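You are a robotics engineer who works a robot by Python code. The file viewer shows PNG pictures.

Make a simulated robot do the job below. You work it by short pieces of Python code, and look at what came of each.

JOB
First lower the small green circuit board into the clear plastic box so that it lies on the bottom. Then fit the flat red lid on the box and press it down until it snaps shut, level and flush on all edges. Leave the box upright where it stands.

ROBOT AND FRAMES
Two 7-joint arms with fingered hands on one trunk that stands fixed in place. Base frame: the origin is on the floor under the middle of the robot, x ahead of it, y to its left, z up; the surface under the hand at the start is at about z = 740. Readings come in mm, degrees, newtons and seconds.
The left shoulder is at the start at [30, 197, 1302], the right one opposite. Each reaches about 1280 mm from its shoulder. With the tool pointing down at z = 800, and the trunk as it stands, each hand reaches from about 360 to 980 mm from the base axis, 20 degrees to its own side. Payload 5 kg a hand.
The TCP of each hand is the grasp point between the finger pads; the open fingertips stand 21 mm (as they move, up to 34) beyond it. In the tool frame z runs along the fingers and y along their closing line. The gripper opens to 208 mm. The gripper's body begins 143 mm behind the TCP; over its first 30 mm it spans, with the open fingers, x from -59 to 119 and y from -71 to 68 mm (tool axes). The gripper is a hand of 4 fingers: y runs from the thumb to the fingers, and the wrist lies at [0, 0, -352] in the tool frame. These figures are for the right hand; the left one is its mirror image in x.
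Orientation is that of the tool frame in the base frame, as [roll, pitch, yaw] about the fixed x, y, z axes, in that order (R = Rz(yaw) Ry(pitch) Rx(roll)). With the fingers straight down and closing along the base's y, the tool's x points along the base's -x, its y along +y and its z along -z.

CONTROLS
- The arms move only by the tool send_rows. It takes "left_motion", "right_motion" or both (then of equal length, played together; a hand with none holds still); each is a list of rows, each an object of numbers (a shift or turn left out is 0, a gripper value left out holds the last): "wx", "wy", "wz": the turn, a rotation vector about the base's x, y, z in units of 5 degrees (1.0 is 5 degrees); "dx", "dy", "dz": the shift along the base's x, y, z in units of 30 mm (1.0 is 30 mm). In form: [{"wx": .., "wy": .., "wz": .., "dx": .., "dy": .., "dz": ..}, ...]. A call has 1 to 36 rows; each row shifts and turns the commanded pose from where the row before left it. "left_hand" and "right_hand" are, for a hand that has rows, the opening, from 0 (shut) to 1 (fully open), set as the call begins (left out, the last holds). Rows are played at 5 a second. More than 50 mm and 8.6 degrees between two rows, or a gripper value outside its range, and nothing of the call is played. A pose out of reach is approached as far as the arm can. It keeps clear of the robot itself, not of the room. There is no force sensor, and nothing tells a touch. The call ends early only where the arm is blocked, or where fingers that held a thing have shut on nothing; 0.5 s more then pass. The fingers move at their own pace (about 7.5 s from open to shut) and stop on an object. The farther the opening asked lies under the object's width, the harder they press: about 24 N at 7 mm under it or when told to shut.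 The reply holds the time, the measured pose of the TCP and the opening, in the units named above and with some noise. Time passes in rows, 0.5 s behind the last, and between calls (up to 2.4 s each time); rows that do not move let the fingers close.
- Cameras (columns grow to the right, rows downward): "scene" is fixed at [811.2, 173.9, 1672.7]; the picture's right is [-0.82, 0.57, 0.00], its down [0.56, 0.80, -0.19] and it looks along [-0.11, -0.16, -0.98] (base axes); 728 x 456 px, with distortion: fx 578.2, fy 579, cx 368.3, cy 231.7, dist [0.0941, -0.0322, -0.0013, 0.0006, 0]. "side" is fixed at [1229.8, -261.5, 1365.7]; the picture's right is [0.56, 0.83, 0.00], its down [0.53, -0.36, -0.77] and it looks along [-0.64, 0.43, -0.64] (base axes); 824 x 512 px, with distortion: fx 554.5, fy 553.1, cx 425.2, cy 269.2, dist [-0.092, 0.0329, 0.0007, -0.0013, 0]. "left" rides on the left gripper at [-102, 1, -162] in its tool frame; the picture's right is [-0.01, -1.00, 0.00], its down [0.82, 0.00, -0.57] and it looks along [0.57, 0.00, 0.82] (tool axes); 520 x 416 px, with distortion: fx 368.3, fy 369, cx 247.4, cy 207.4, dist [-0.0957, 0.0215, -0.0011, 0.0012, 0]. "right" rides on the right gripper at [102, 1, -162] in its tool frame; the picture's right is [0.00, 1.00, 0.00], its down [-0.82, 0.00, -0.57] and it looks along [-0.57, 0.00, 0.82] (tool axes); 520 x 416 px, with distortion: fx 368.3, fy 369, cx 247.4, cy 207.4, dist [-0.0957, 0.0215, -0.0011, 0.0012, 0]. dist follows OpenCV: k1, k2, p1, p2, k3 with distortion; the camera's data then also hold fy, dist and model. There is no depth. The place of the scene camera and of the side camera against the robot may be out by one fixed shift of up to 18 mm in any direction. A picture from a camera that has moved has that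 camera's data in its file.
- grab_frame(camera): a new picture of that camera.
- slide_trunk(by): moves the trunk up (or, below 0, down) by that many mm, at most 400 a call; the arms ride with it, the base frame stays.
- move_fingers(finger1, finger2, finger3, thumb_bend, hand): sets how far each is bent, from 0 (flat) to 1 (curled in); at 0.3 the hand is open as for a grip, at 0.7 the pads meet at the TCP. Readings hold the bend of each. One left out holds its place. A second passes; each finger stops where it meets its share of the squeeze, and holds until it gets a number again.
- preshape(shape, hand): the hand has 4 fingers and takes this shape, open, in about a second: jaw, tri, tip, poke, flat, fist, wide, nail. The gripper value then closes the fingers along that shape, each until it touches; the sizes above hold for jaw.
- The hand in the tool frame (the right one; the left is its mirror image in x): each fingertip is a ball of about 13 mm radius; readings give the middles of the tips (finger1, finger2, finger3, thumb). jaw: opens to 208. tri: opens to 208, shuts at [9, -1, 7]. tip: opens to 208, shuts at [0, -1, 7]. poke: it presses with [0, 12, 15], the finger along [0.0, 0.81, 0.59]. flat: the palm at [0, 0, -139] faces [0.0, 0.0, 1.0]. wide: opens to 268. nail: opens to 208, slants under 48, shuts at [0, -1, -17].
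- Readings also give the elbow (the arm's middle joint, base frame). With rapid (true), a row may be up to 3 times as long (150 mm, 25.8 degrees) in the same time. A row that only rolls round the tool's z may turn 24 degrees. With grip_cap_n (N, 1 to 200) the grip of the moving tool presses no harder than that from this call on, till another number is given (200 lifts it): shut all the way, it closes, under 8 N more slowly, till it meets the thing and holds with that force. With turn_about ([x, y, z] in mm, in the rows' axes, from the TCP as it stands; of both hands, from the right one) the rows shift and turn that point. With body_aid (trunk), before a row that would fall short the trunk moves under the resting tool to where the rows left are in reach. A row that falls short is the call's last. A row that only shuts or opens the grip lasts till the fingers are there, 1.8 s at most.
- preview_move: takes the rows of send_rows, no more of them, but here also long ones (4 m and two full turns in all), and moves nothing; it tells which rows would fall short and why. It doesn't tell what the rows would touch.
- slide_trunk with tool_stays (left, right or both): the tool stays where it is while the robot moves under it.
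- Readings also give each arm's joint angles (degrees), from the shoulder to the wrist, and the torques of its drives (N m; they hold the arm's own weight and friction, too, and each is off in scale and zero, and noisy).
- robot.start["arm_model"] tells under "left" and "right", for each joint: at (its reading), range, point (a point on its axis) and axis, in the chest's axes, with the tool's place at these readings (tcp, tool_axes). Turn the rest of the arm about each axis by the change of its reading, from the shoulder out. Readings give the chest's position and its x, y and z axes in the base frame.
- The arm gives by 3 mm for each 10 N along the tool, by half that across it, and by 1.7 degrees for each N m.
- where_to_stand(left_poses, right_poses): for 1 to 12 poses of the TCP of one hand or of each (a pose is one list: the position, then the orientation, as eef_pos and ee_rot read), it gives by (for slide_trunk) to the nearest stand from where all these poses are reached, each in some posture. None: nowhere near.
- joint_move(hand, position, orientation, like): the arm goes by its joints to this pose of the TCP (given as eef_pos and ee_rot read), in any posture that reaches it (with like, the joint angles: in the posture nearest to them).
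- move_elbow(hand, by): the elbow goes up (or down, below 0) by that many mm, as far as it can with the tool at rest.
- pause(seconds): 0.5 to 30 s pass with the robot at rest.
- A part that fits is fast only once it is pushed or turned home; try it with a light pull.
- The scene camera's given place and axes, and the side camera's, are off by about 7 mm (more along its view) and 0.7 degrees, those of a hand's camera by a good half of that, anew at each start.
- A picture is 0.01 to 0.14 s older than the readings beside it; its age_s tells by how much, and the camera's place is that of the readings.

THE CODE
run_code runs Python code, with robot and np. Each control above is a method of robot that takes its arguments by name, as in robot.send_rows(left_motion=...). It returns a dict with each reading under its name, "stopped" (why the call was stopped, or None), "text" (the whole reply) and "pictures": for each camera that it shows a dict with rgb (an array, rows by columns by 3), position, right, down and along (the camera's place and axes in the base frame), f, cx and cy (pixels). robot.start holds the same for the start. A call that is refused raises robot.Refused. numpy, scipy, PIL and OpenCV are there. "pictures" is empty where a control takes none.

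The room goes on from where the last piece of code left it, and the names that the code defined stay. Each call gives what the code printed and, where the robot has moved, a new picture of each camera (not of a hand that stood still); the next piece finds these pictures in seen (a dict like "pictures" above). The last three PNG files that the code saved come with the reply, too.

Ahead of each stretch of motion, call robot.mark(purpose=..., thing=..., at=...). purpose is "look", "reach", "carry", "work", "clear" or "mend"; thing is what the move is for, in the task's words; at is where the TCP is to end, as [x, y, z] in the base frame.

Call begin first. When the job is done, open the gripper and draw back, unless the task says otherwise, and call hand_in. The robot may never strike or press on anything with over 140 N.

Request:
begin()

```text
The code runs in /workdir/runs/start0.
time_s: 0.0
left_eef_pos: [694.0, 390.9, 1002.5]
left_ee_rot: [179.9, 0.0, 179.9]
left_width: 208.0
left_shape: jaw
left_bend: [0.3, 0.3, 0.3, 0.3]
left_fingertips: [[-37.6, 115.9, 7.4], [0.4, 117.2, 8.1], [36.8, 117.1, 8.0], [0.3, -119.8, 6.1]]
left_joint angles: [8.5, 35.1, -7.2, 94.6, -21.1, 47.2, 89.6]
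left_joint torques: [-12.51, -53.33, 5.64, -14.98, -0.49, -0.07, -0.07]
left_elbow: [336.4, 369.8, 1630.3]
right_eef_pos: [698.7, -168.7, 1020.4]
right_ee_rot: [180.0, 0.0, -179.9]
right_width: 208.1
right_shape: jaw
right_bend: [0.3, 0.3, 0.3, 0.3]
right_fingertips: [[37.5, 116.1, 8.9], [0.2, 115.8, 8.5], [-37.2, 116.4, 9.0], [0.5, -119.0, 6.2]]
right_joint angles: [-6.1, 38.0, -2.1, 98.3, -25.5, 48.1, -67.8]
right_joint torques: [-15.95, -48.15, 11.21, -13.76, -0.06, 0.29, 0.02]
right_elbow: [359.3, -285.1, 1644.2]
trunk travel left (down, up): [-154.0, 336.0]
chest position: [5.3, 2.2, 1299.4]
chest axes: [[1.0, 0.0, -0.0043], [0.0, 1.0, -0.0008], [0.0043, 0.0008, 1.0]]
at 0 s; pictures: scene, right, left, side
```

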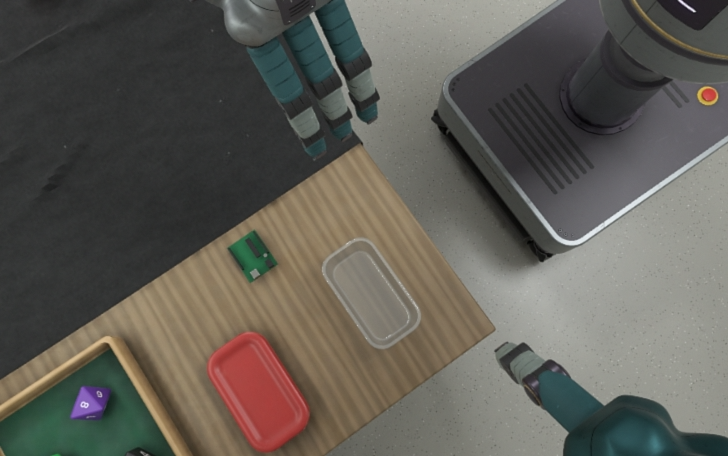

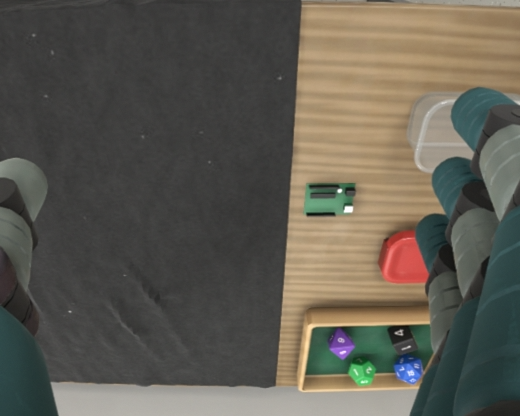

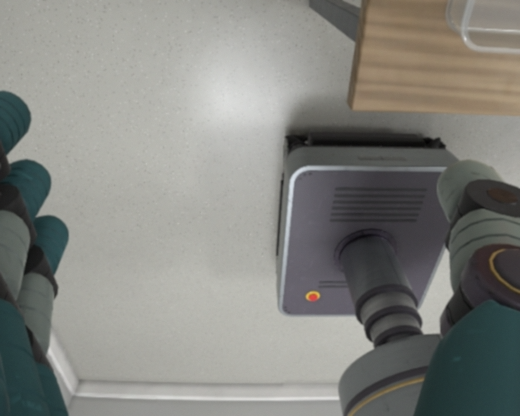

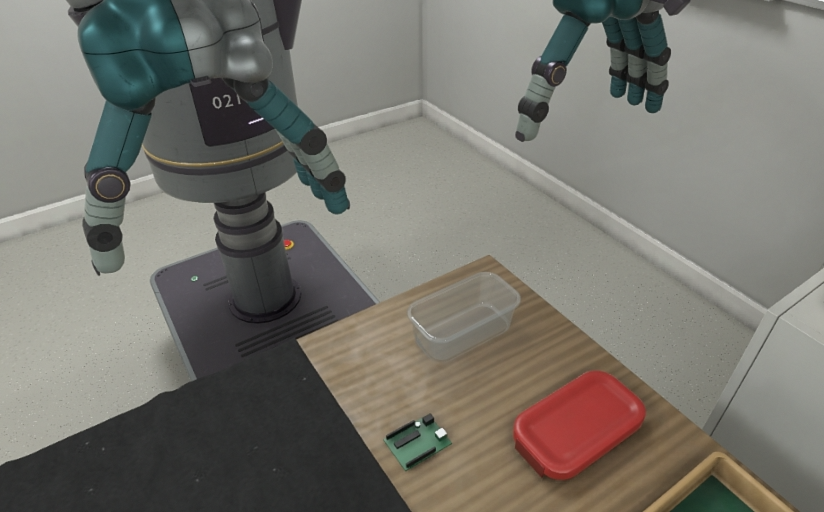

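```python
import cv2, json
from PIL import Image
S=robot.start
print(S.keys())
P0=S['pictures']
for k,v in P0.items():
    print(k,{a:(b if a!='rgb' else b.shape) for a,b in v.items()})
print(S['arm_model'])
def crop(p,box,s,name):
    im=Image.fromarray(p['rgb']).crop(box)
    im=im.resize((im.width*s,im.height*s),Image.BICUBIC)
    im.save(name)
crop(P0['scene'],(190,210,440,456),4,'a.png')
crop(P0['side'],(370,250,670,500),4,'b.png')
crop(P0['right'],(280,70,520,300),4,'c.png')
```

```text
dict_keys(['stopped', 'text', 'time_s', 'left_eef_pos', 'left_ee_rot', 'left_width', 'left_shape', 'left_bend', 'left_fingertips', 'left_joint angles', 'left_joint torques', 'left_elbow', 'right_eef_pos', 'right_ee_rot', 'right_width', 'right_shape', 'right_bend', 'right_fingertips', 'right_joint angles', 'right_joint torques', 'right_elbow', 'trunk travel left (down, up)', 'chest position', 'chest axes', 'pictures', 'arm_model'])
scene {'position': array([ 811.2,  173.9, 1672.7]), 'right': array([-0.8189,  0.5739,  0.    ]), 'down': array([ 0.5633,  0.8037, -0.1917]), 'along': array([-0.11  , -0.157 , -0.9815]), 'f': 578.2, 'cx': 368.3, 'cy': 231.7, 'fy': 579.0, 'dist': array([ 0.0941, -0.0322, -0.0013,  0.0006,  0.    ]), 'model': 'radial', 'age_s': 0.11, 'rgb': (456, 728, 3)}
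right {'position': array([ 597.4, -167.7, 1184.5]), 'right': array([ 4.e-03,  1.e+00, -7.e-04]), 'down': array([ 0.8214, -0.003 ,  0.5703]), 'along': array([ 0.5703, -0.0028, -0.8214]), 'f': 368.3, 'cx': 247.4, 'cy': 207.4, 'fy': 369.0, 'dist': array([-0.0957,  0.0215, -0.0011,  0.0012,  0.    ]), 'model': 'radial', 'age_s': 0.051, 'rgb': (416, 520, 3)}
left {'position': array([ 796.1,  389.7, 1165. ]), 'right': array([ 0.0026, -1.    , -0.    ]), 'down': array([-0.82  , -0.0021,  0.5724]), 'along': array([-0.5724, -0.0014, -0.82  ]), 'f': 368.3, 'cx': 247.4, 'cy': 207.4, 'fy': 369.0, 'dist': array([-0.0957,  0.0215, -0.0011,  0.0012,  0.    ]), 'model': 'radial', 'age_s': 0.039, 'rgb': (416, 520, 3)}
side {'position': array([1229.8, -261.5, 1365.7]), 'right': array([0.5555, 0.8315, 0.    ]), 'down': array([ 0.5323, -0.3556, -0.7683]), 'along': array([-0.6389,  0.4268, -0.6401]), 'f': 554.5, 'cx': 425.2, 'cy': 269.2, 'fy': 553.1, 'dist': array([-0.092 ,  0.0329,  0.0007, -0.0013,  0.    ]), 'model': 'radial', 'age_s': 0.1, 'rgb': (512, 824, 3)}
{'left': {'at': [8.5, 35.08, -7.24, 94.61, -21.11, 47.19, 89.63], 'range': [[-129.0, 129.0], [-84.0, 118.0], [-147.0, 147.0], [2.0, 147.0], [-164.0, 164.0], [-115.0, 115.0], [-172.0, 172.0]], 'point': [[25.1, 135.0, -165.3], [24.4, 195.9, 2.0], [105.5, 247.5, 108.5], [328.7, 369.5, 330.6], [460.1, 385.9, 265.1], [682.0, 387.6, 62.8], [682.6, 387.8, -7.2]], 'axis': [[-0.004, 0.3422, 0.9396], [-0.1464, 0.9293, -0.3391], [-0.5652, -0.3599, -0.7424], [-0.2475, 0.9324, -0.2635], [-0.739, -0.0057, 0.6737], [-0.0052, 1.0, 0.0028], [-0.008, -0.0029, 1.0]], 'slides': [False, False, False, False, False, False, False], 'tcp': [684.8, 388.6, -289.3], 'tool_axes': [[-1.0, 0.0013, -0.008], [0.0013, 1.0, 0.0029], [0.008, 0.0029, -1.0]]}, 'right':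 {'at': [-6.08, 37.98, -2.14, 98.28, -25.5, 48.08, -67.76], 'range': [[-129.0, 129.0], [-84.0, 118.0], [-147.0, 147.0], [2.0, 147.0], [-164.0, 164.0], [-115.0, 115.0], [-172.0, 172.0]], 'point': [[25.1, -136.7, -165.5], [24.4, -197.9, 1.7], [111.7, -228.0, 111.5], [349.6, -287.2, 343.7], [478.5, -254.7, 279.3], [686.8, -169.9, 80.3], [687.3, -169.8, 10.3]], 'axis': [[0.004, 0.3436, -0.9391], [-0.1074, 0.9338, 0.3412], [0.6087, -0.2096, 0.7652], [-0.078, 0.944, 0.3206], [0.6938, 0.2823, -0.6626], [-0.3786, 0.9256, -0.0021], [0.0076, 0.0009, -1.0]], 'slides': [False, False, False, False, False, False, False], 'tcp': [689.5, -169.6, -271.9], 'tool_axes': [[-1.0, -0.0002, -0.0076], [-0.0002, 1.0, 0.0009], [0.0076, 0.0009, -1.0]]}}
at 0 s; pictures: a.png, b.png, c.png
```

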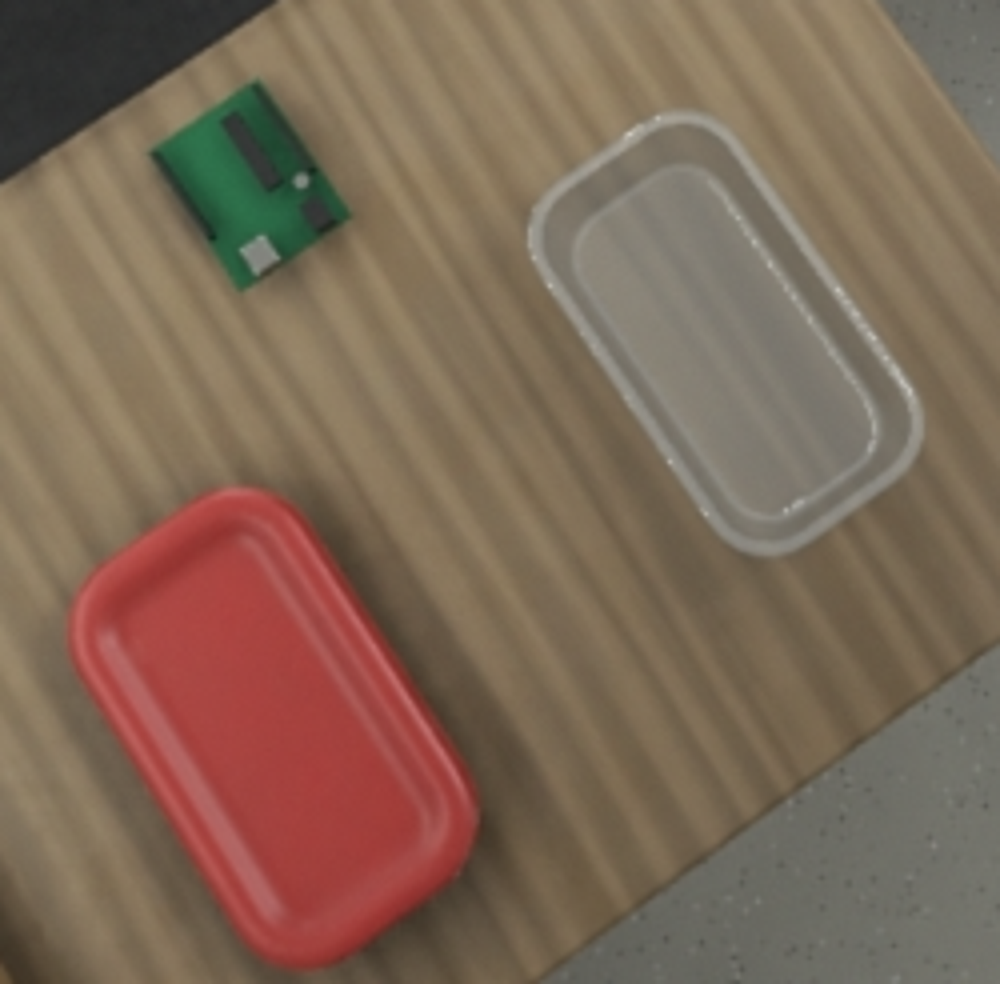

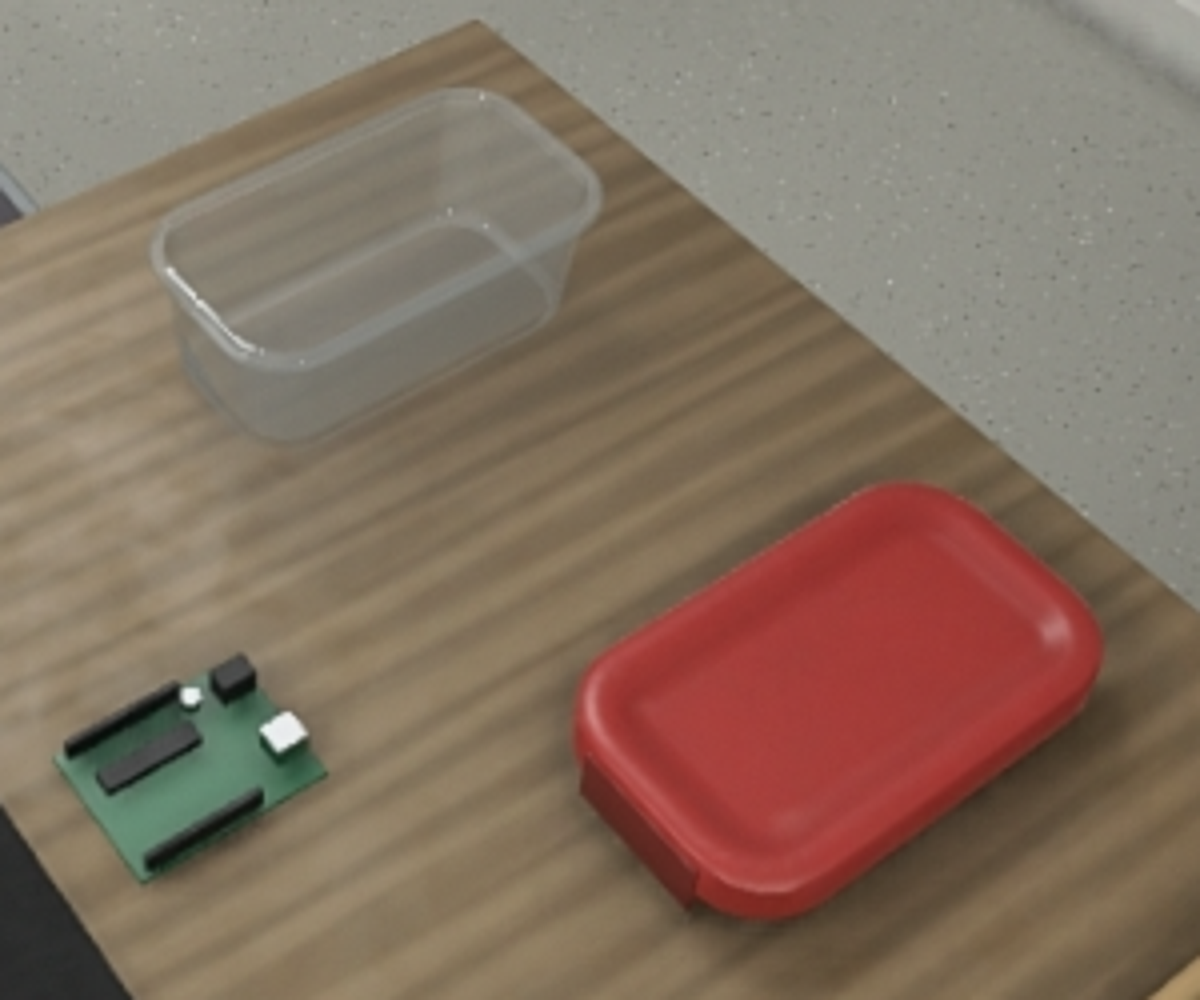

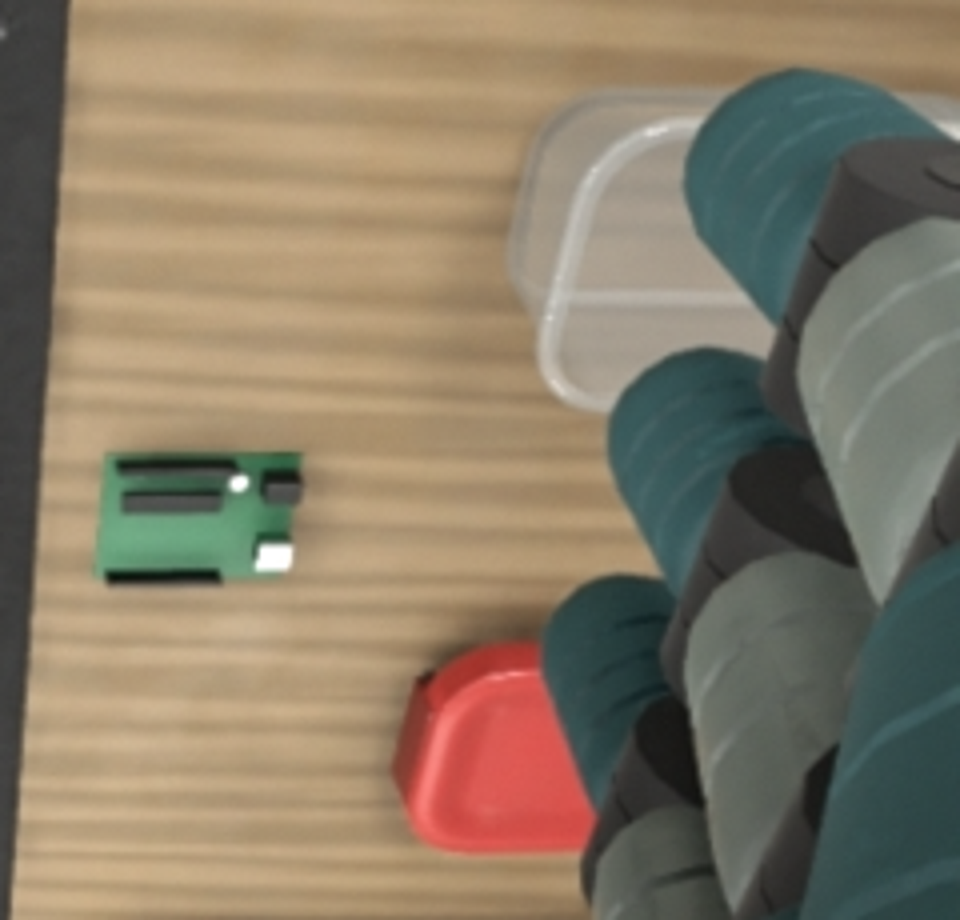

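```python
from scipy.spatial.transform import Rotation as Rot
from scipy.optimize import least_squares
def K(p): return np.array([[p['f'],0,p['cx']],[0,p['fy'],p['cy']],[0,0,1.]])
def Rc(p):
    M=np.array([p['right'],p['down'],p['along']],float)
    u,s,vt=np.linalg.svd(M); return u@vt
def ray(p,uv):
    uv=np.array(uv,float).reshape(-1,1,2)
    n=cv2.undistortPointsIter(uv,K(p),np.array(p['dist'],float),None,None,(3,50,1e-9)).reshape(-1,2)
    d=np.c_[n,np.ones(len(n))]@Rc(p)
    return d/np.linalg.norm(d,axis=1,keepdims=True)
def onz(p,uv,z):
    d=ray(p,uv); o=np.array(p['position'],float)
    return o+d*((z-o[2])/d[:,2:3])
def proj(p,X):
    X=np.array(X,float).reshape(-1,3)
    c=(X-np.array(p['position']))@Rc(p).T
    uv,_=cv2.projectPoints(c,np.zeros(3),np.zeros(3),K(p),np.array(p['dist'],float))
    return uv.reshape(-1,2)
def tri(obs):
    A=np.zeros((3,3));b=np.zeros(3)
    for p,uv in obs:
        d=ray(p,uv)[0];M=np.eye(3)-np.outer(d,d);A+=M;b+=M@np.array(p['position'])
    X=np.linalg.solve(A,b)
    return X,[np.round(proj(p,X)[0]-np.array(uv),1) for p,uv in obs]
def avg(cam,n=6):
    fr=[robot.grab_frame(camera=cam) for i in range(n)]
    ps=[f['pictures'][cam] for f in fr]
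    p=dict(ps[-1]); p['rgb']=np.mean([q['rgb'].astype(float) for q in ps],0).round().astype(np.uint8)
    for k in ['position','right','down','along']: p[k]=np.mean([q[k] for q in ps],0)
    return p
r=robot.grab_frame(camera='scene'); print(r['text'])
A0={c:avg(c) for c in ['scene','side','right','left']}
def crop(p,box,s,name,pts=None,gain=None):
    x0,y0,x1,y1=box
    a=p['rgb'][y0:y1,x0:x1]
    if gain: 
        lo,hi=np.percentile(a,[0.5,99.5]); a=np.clip((a.astype(float)-lo)/(hi-lo)*255,0,255).astype(np.uint8)
    a=cv2.resize(a,None,fx=s,fy=s,interpolation=cv2.INTER_CUBIC).copy()
    if pts is not None:
        for j,P in enumerate(pts):
            col=[(0,0,255),(255,255,0),(255,0,255),(0,255,255)][j%4]
            for u,v in P:
                cv2.circle(a,(int(round((u-x0+.5)*s-.5)),int(round((v-y0+.5)*s-.5))),1,col,-1)
    Image.fromarray(a).save(name)
def unc(box,s,pts): return (np.array(pts,float)+.5)/s-.5+np.array(box[:2])
crop(A0['scene'],(215,220,295,295),12,'a.png')
crop(A0['side'],(375,400,465,480),12,'b.png')
crop(A0['right'],(290,165,370,235),12,'c.png')
```

```text
taken
at 0 s; pictures: a.png, b.png, c.png
```

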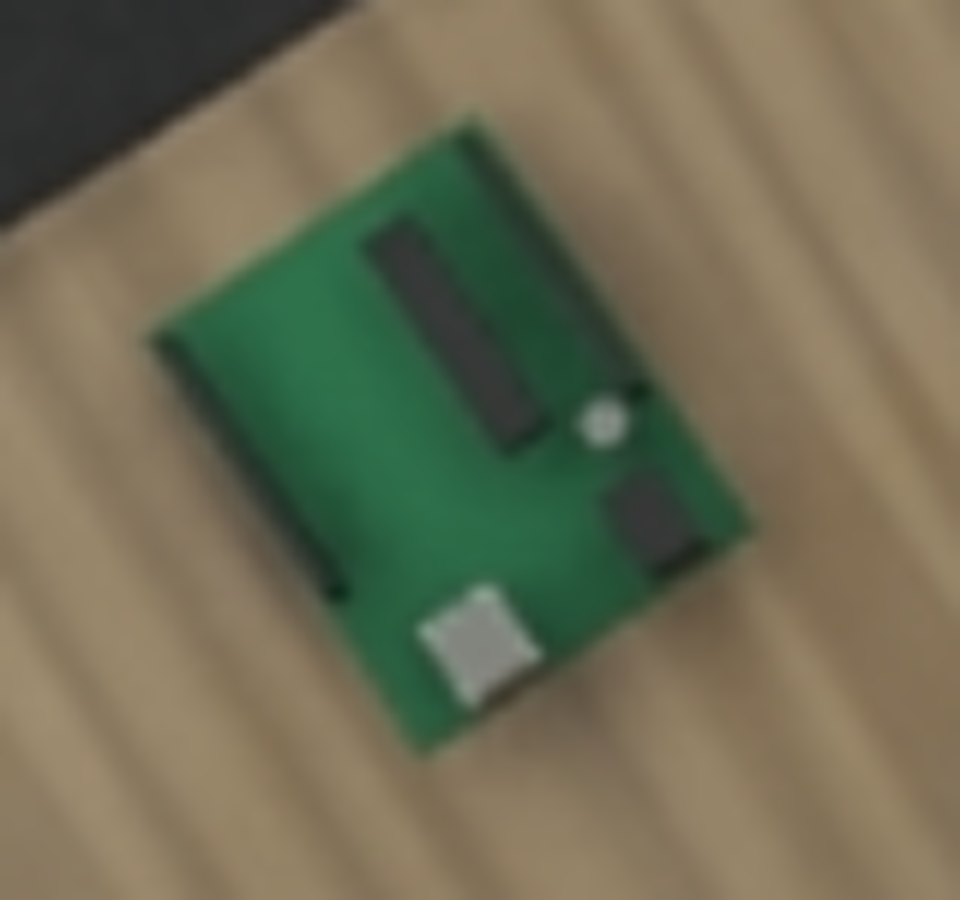

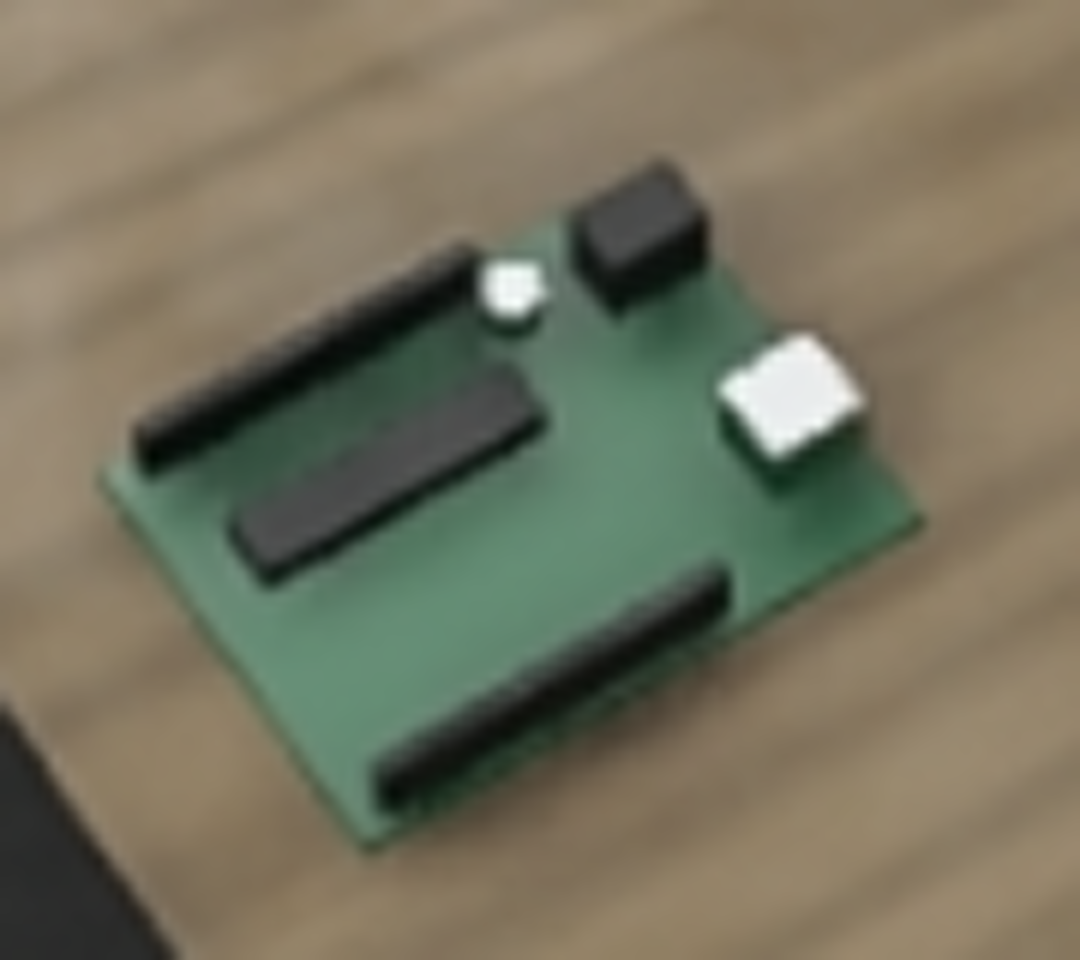

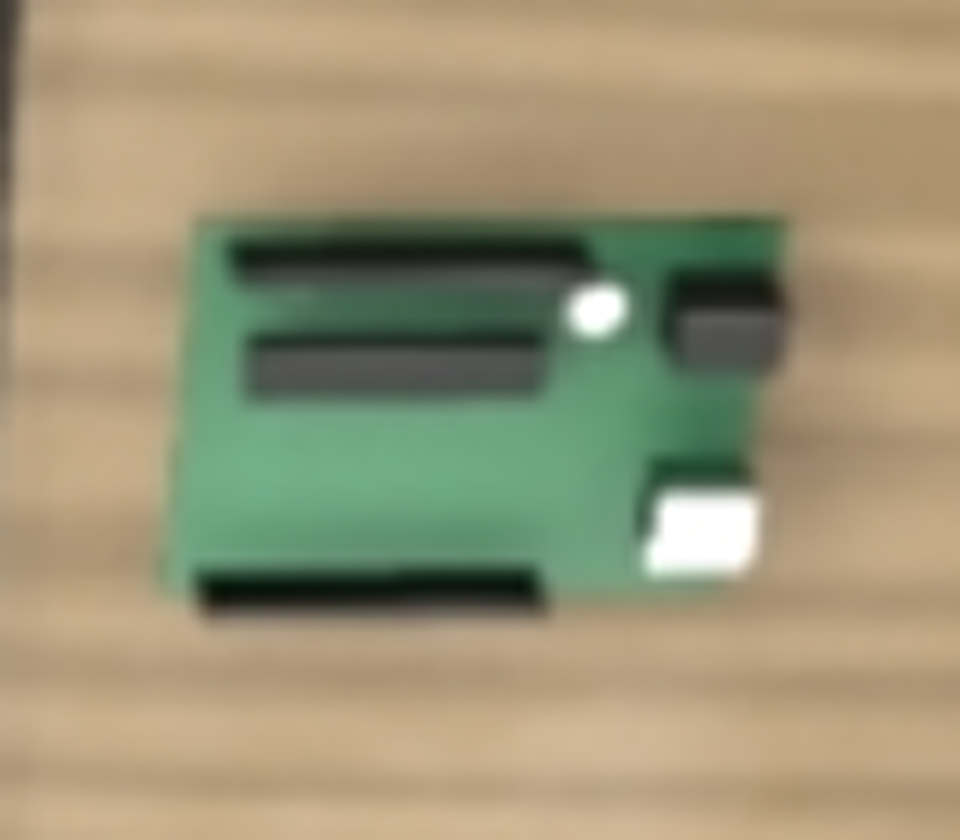

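```python
bs=unc((215,220),12,[(470,112),(143,338),(420,762),(757,530),(604,422),(480,645)])
bd=unc((375,400),12,[(98,476),(368,848),(925,518),(0,0),(512,288),(790,396)])
br=unc((290,165),12,[(196,215),(158,598),(728,598),(793,215),(597,310),(703,532)])
np.set_printoptions(precision=1,suppress=True,linewidth=150)
for i in range(6):
    o=[(A0['scene'],bs[i]),(A0['right'],br[i])]+([(A0['side'],bd[i])] if i!=3 else [])
    print(tri(o))
for n,b in [('scene',bs),('side',bd),('right',br)]:
    print(n,onz(A0[n],b[:4],742))
print(tri([(A0['scene'],(495,329)),(A0['side'],(490,255)),(A0['left'],(349,109))]))
crop(A0['scene'],(305,225,435,360),8,'a.png',gain=1)
crop(A0['side'],(395,255,535,370),8,'b.png',gain=1)
crop(A0['side'],(500,360,660,490),7,'c.png',gain=1)
```

```text
(array([860.9, -85.3, 742.6]), [array([-1.3,  1.5]), array([ 1.5, -0.8]), array([-2.8, -0.2])])
(array([914.5, -84.9, 743.2]), [array([-2.1,  1.5]), array([ 1.8, -1.2]), array([-3. , -0.4])])
(array([914.9, -14.6, 743.7]), [array([-1.8,  1.7]), array([ 1.4, -0.9]), array([-2.8, -0.4])])
(array([858.7, -16.8, 745.8]), [array([-1.3, -0.3]), array([ 1.1, -1. ])])
(array([869.4, -37.9, 749.4]), [array([-1.7,  1.6]), array([ 1.9, -1. ]), array([-3. , -0.1])])
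(array([899.1, -21.6, 752.2]), [array([-1.8,  1.6]), array([ 1.8, -0.9]), array([-3. , -0.1])])
scene [[857.8 -86.4 742. ]
 [910.6 -85.4 742. ]
 [911.2 -15.7 742. ]
 [857.4 -16.  742. ]]
side [[862.8 -82.2 742. ]
 [916.5 -81.7 742. ]
 [916.5 -11.3 742. ]
 [802.1 -59.5 742. ]]
right [[862.5 -87.2 742. ]
 [917.5 -87.2 742. ]
 [917.9 -15.9 742. ]
 [862.6 -16.8 742. ]]
(array([640.1, 269.2, 744.9]), [array([-2.7,  3.4]), array([-1.9,  0.1]), array([-0.9,  4. ])])
at 0 s; pictures: a.png, b.png, c.png
```

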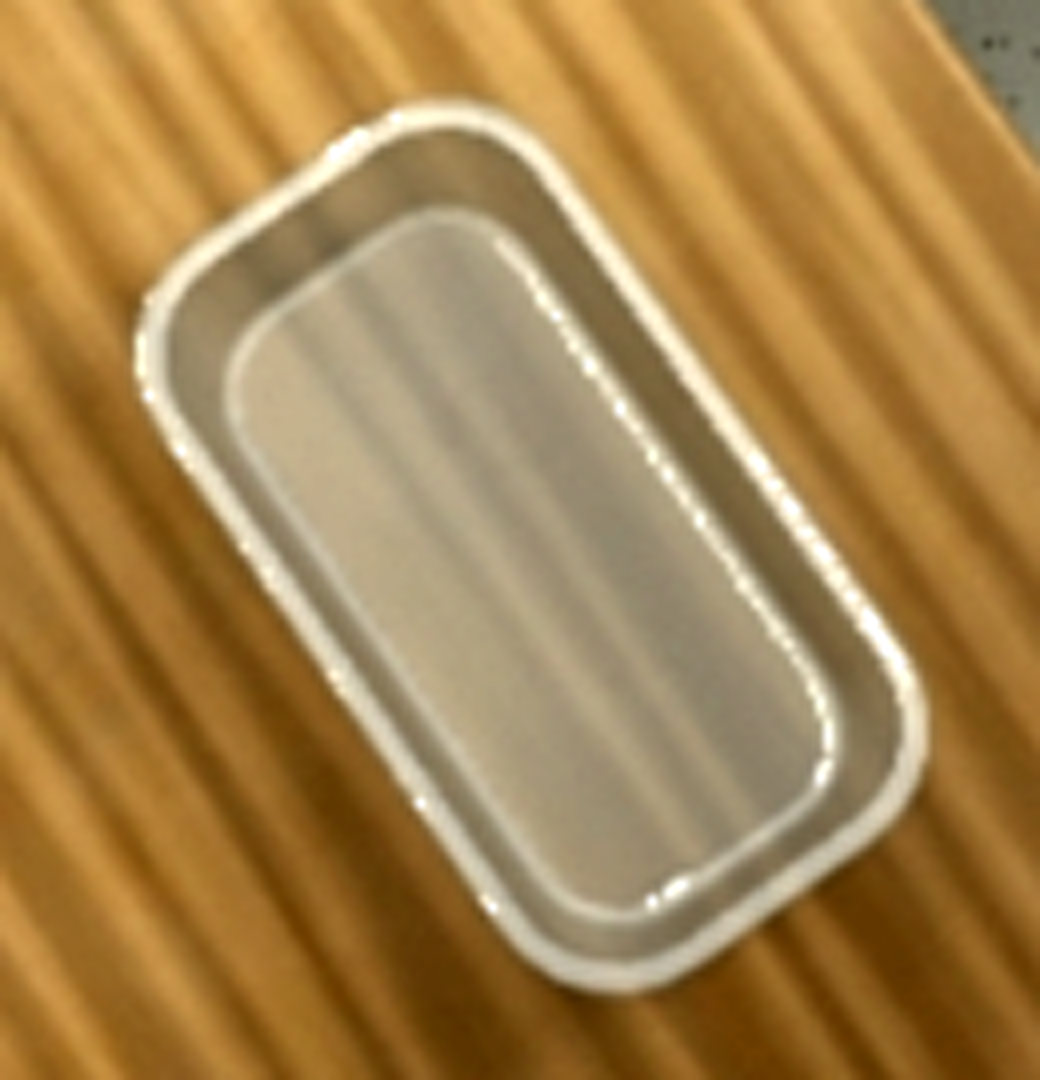

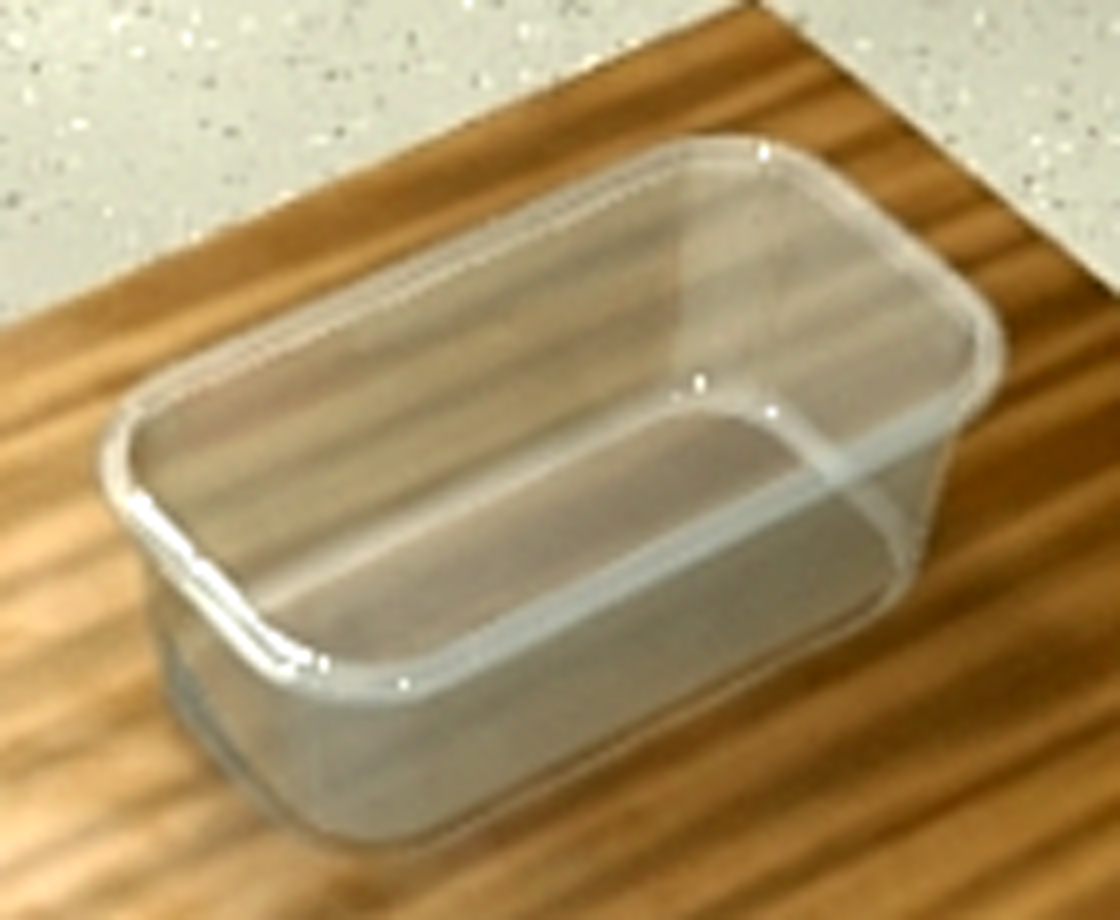

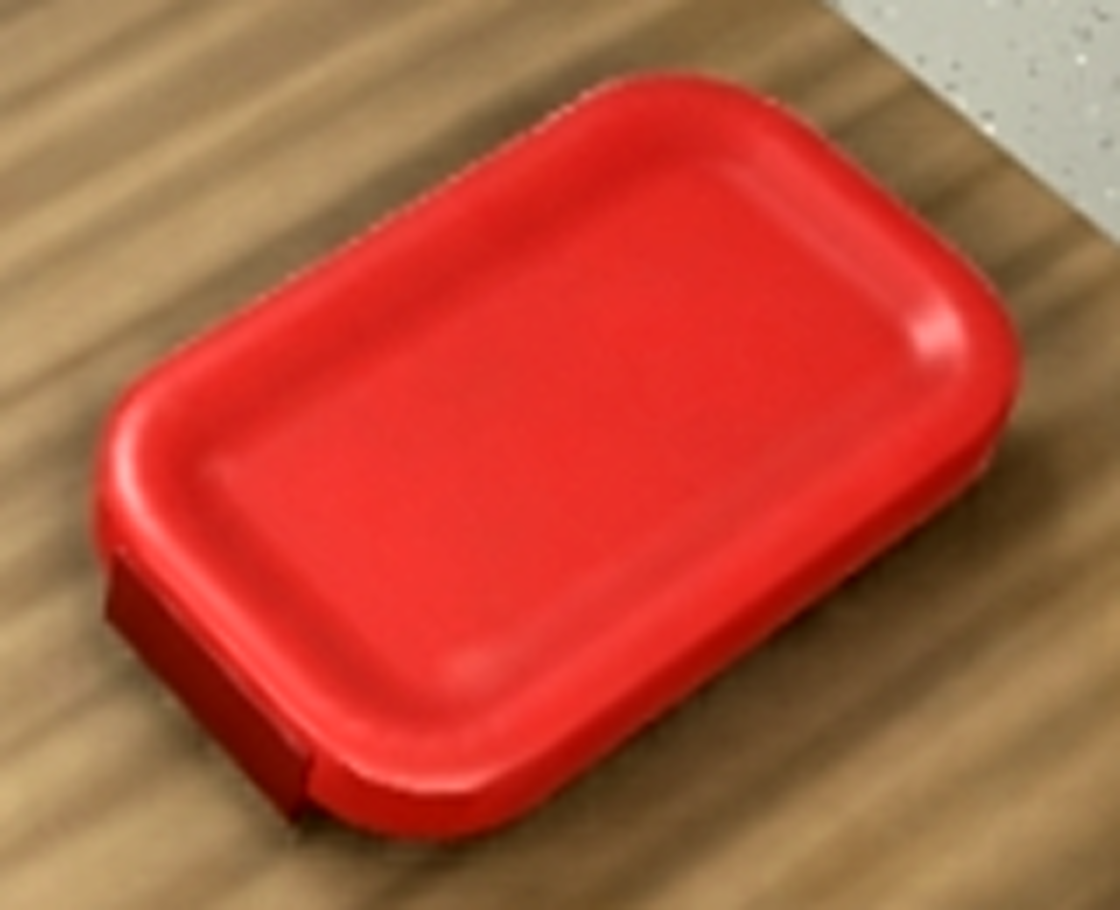

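```python
def sd_rr(P,cx,cy,yaw,w,l,r):
    c,s=np.cos(np.radians(yaw)),np.sin(np.radians(yaw))
    d=P[:,:2]-[cx,cy]; x=np.abs(d@[c,s])-(w/2-r); y=np.abs(d@[-s,c])-(l/2-r)
    return np.hypot(np.maximum(x,0),np.maximum(y,0))+np.minimum(np.maximum(x,y),0)-r
def rr(cx,cy,yaw,w,l,r,z,n=8,step=4):
    pts=[]
    cs=[(1,1),(-1,1),(-1,-1),(1,-1)]
    for i,(a,b) in enumerate(cs):
        for t in np.linspace(i*np.pi/2,(i+1)*np.pi/2,n): pts.append([a*(w/2-r)+r*np.cos(t),b*(l/2-r)+r*np.sin(t)])
        a2,b2=cs[(i+1)%4]; q=np.array([a2*(w/2-r)+r*np.cos(t),b2*(l/2-r)+r*np.sin(t)]); p=np.array(pts[-1])
        for u in np.linspace(0,1,int(np.linalg.norm(q-p)/step)+2)[1:-1]: pts.append(list(p+(q-p)*u))
    pts=np.array(pts); c,s=np.cos(np.radians(yaw)),np.sin(np.radians(yaw))
    return np.c_[pts@np.array([[c,s],[-s,c]])+[cx,cy],np.full(len(pts),z)]
rim_s=unc((305,225),8,[(440,98),(500,112),(550,158),(700,370),(850,575),(915,675),(932,735),(915,800),(870,850),(760,925),(680,980),(615,997),(550,980),(500,935),(400,790),(280,615),(170,455),(137,385),(135,335),(160,275),(250,205),(340,137),(390,108)])
rim_d=unc((395,255),8,[(98,465),(115,410),(160,375),(400,265),(660,143),(730,133),(800,150),(900,230),(980,295),(1005,350),(985,405),(800,510),(600,615),(450,692),(380,707),(290,690),(200,610),(120,530)])
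def sh(p,d):
    q=dict(p); q['position']=np.array(p['position'])+d; return q
cs=sh(A0['scene'],[4,1,0]); cd=sh(A0['side'],[-1,-3.3,0])
f=lambda v: np.r_[sd_rr(onz(cs,rim_s,v[6]),*v[:6]),sd_rr(onz(cd,rim_d,v[6]),*v[:6])]
o=least_squares(f,[760,120,0,90,160,20,800]); print(o.x,np.std(o.fun))
def redmask(p):
    a=p['rgb'].astype(float); return (a[...,0]-a[...,1])/(a.sum(2)+20)
def contour(m,th,seed,s=4):
    mm=cv2.resize(m.astype(np.float32),None,fx=s,fy=s,interpolation=cv2.INTER_LINEAR)
    cn,_=cv2.findContours((mm>th).astype(np.uint8),cv2.RETR_EXTERNAL,cv2.CHAIN_APPROX_NONE)
    for c in cn:
        if cv2.pointPolygonTest(c,(seed[0]*s,seed[1]*s),False)>0: return (c.reshape(-1,2)+.5)/s-.5
m=redmask(A0['scene']); print(m[390,258],m[390,320],m[390,200])
lc_s=contour(m,0.2,(258,390)); lc_d=contour(redmask(A0['side']),0.2,(580,425))
for z in [750,755,760]:
    o=least_squares(lambda v: sd_rr(onz(cs,lc_s,z),*v),[990,130,0,100,170,20]); print(z,o.x,np.std(o.fun))
crop(A0['scene'],(195,320,325,456),8,'a.png',gain=1)
crop(A0['left'],(330,0,520,125),6,'b.png',gain=1)
crop(A0['right'],(365,215,445,295),12,'c.png',gain=1)
```

```text
[767.8 112.9   0.6  92.6 166.6  26.5 803.5] 0.9638479728018049
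0.31962025316455694 0.056716417910447764 0.043256997455470736
750 [991.8 132.4  -0.1 102.4 174.6  33.5] 0.37525091385347104
755 [990.9 132.7  -0.1 101.9 173.7  33.3] 0.373217474415232
760 [989.9 132.9  -0.1 101.3 172.7  33.1] 0.3711840349772322
at 0 s; pictures: a.png, b.png, c.png
```

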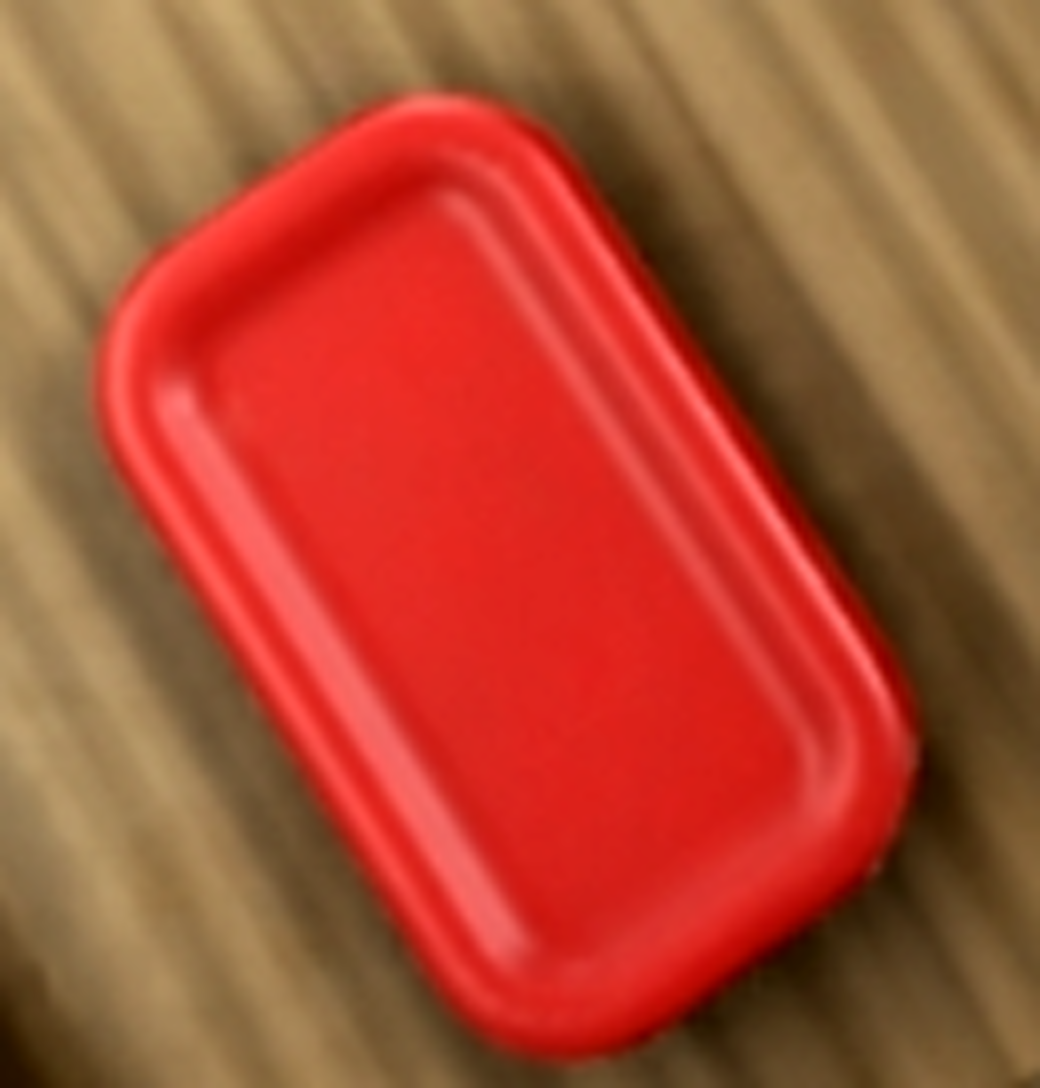

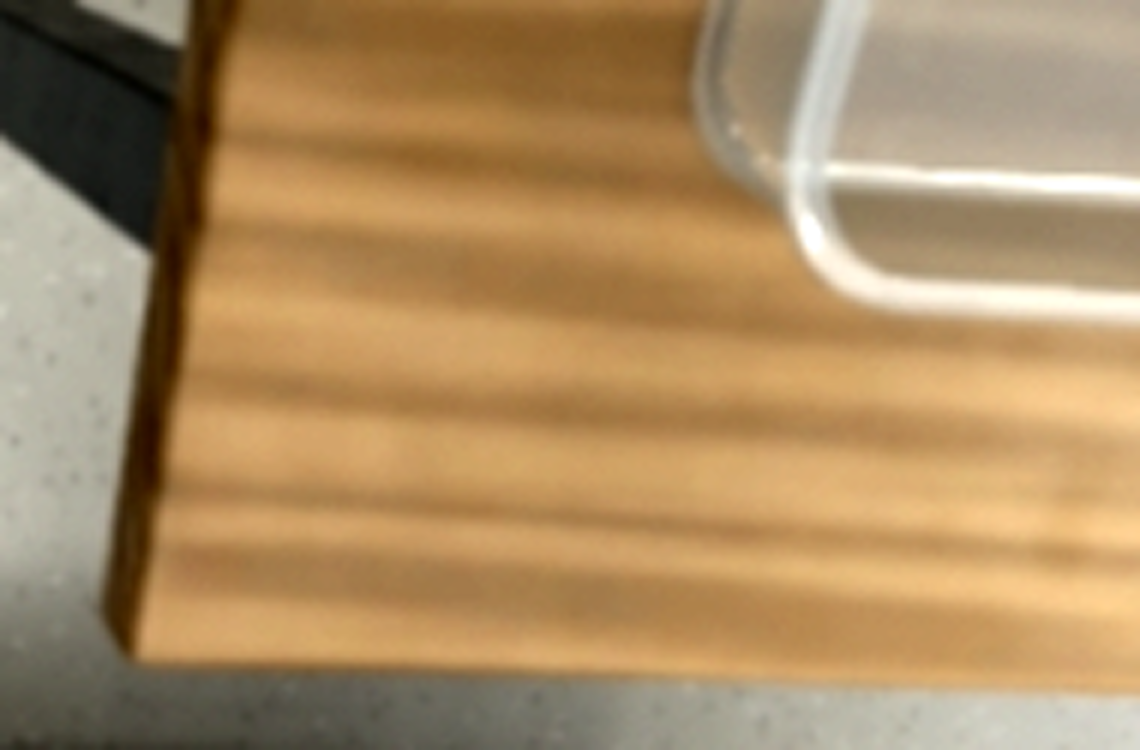

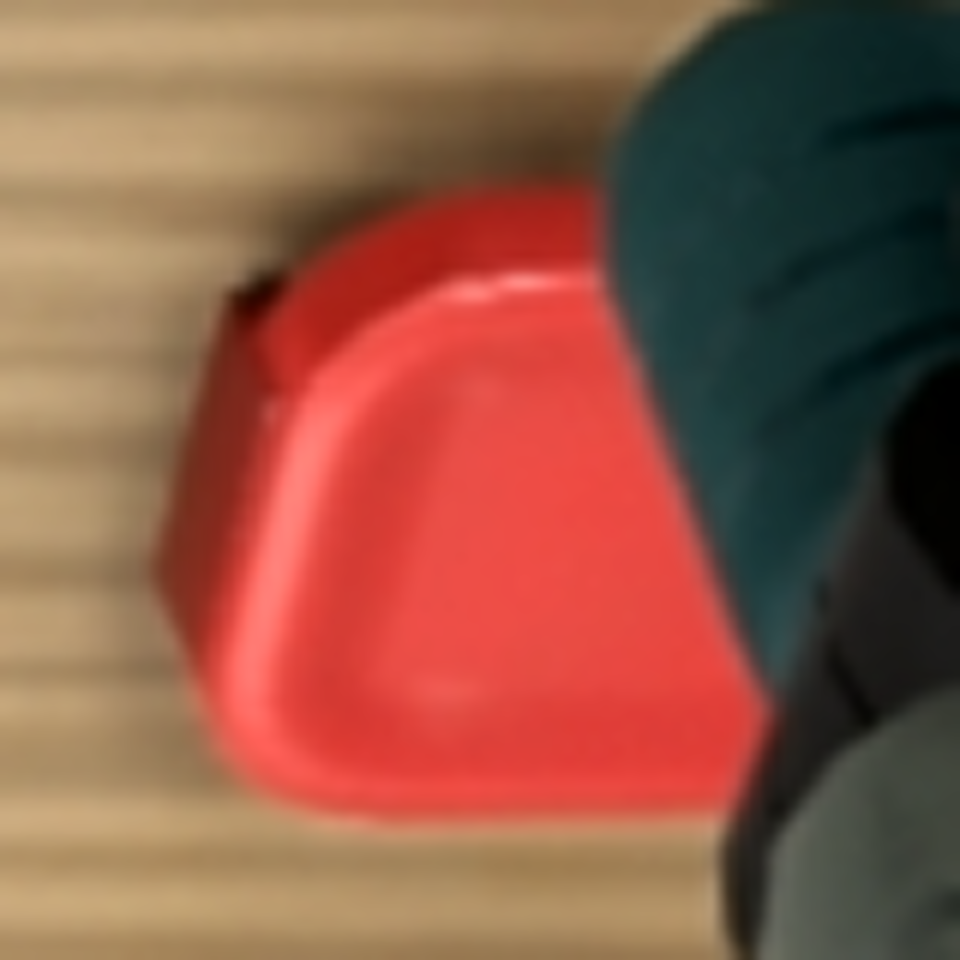

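```python
ref=onz(A0['right'],br[:3],742).mean(0)
cs=sh(A0['scene'],ref-onz(A0['scene'],bs[:3],742).mean(0)); cd=sh(A0['side'],ref-onz(A0['side'],bd[:3],742).mean(0)); cr=A0['right']
C=onz(cs,bs[:4],742).mean(0); print('centre',C)
def T3(s,d,r):
    o=[]
    if s:o.append((cs,unc((215,220),12,s)))
    if d:o.append((cd,unc((375,400),12,d)))
    if r:o.append((cr,unc((290,165),12,r)))
    X,e=tri(o); return X-C,np.abs(e).max()
print('usb',T3((490,582),(718,388),(660,490)),T3((415,630),(775,461),(645,575)),T3((470,710),(865,402),(750,575)),T3((543,657),(805,333),(760,490)),sep='\n')
print('jack',T3((650,462),(572,215),(680,310)),T3((600,497),(615,270),(675,375)),T3((655,580),(708,212),(778,375)),T3((712,545),(665,158),(785,310)),sep='\n')
print('hdr near',T3((462,137),(138,432),(238,277)),T3((642,392),(472,248),(592,277)),sep='\n')
print('hdr far',T3((160,338),(378,768),(203,610)),T3((340,600),(722,565),(548,610)),sep='\n')
print('chip',T3((410,210),(228,520),(248,352)),T3((360,243),(268,572),(245,400)),T3((510,458),(548,408),(543,400)),sep='\n')
fl=unc((305,225),8,[(440,213),(500,243),(620,410),(745,590),(820,705),(832,750),(800,805),(680,888),(620,917),(560,895),(480,785),(350,600),(245,450),(230,390),(260,325),(350,260)])
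o=least_squares(lambda v: sd_rr(onz(cs,fl,744),*v),[768,113,0,70,140,15]);print('floor line',o.x)
inn=unc((305,225),8,[(440,130),(520,165),(700,420),(880,675),(903,740),(850,830),(700,932),(615,963),(530,920),(400,738),(200,450),(168,360),(200,280),(330,183)])
o=least_squares(lambda v: sd_rr(onz(cs,inn,803),*v),[768,113,0,70,140,15]);print('rim inner',o.x)
bo=unc((395,255),8,[(165,700),(230,785),(300,845),(380,862),(450,845),(650,738),(850,635),(905,600)])
print(onz(cd,bo,744))
crop(A0['side'],(60,60,370,290),4,'a.png')
crop(A0['side'],(495,0,695,150),6,'b.png')
crop(A0['scene'],(210,0,400,170),6,'c.png')
```

```text
centre [890.4 -51.8 742. ]
usb
(array([ 5.6, 22.4,  8.6]), np.float64(0.4))
(array([17.1, 22.1,  9.7]), np.float64(0.3))
(array([16.8, 34.8,  9.8]), np.float64(0.2))
(array([ 5.3, 34.5,  8.7]), np.float64(0.2))
jack
(array([-20.7,  21.1,   9.9]), np.float64(0.4))
(array([-12.3,  21.3,  10.2]), np.float64(0.3))
(array([-12.4,  34.1,  10.2]), np.float64(0.6))
(array([-21.1,  34.1,   9.6]), np.float64(0.9))
hdr near
(array([-24.3, -31.2,   8. ]), np.float64(0.2))
(array([-24.5,  11.1,   7.5]), np.float64(0.7))
hdr far
(array([ 23.6, -31.2,   7.5]), np.float64(0.2))
(array([23.4, 11.7,  7.3]), np.float64(0.3))
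chip
(array([-12.2, -28. ,   4.3]), np.float64(0.4))
(array([ -4.6, -27.8,   3.8]), np.float64(0.2))
(array([-5. ,  8.1,  4. ]), np.float64(0.3))
floor line [769.5 110.3  -0.1  65.7 140.3  17. ]
rim inner [770.  111.6   0.1  80.1 154.3  21.4]
[[745.3  39.4 744. ]
 [770.   37.8 744. ]
 [789.3  40.4 744. ]
 [800.8  50.2 744. ]
 [804.6  63.2 744. ]
 [804.1 109.8 744. ]
 [804.6 158.1 744. ]
 [803.3 173.  744. ]]
at 0 s; pictures: a.png, b.png, c.png
```

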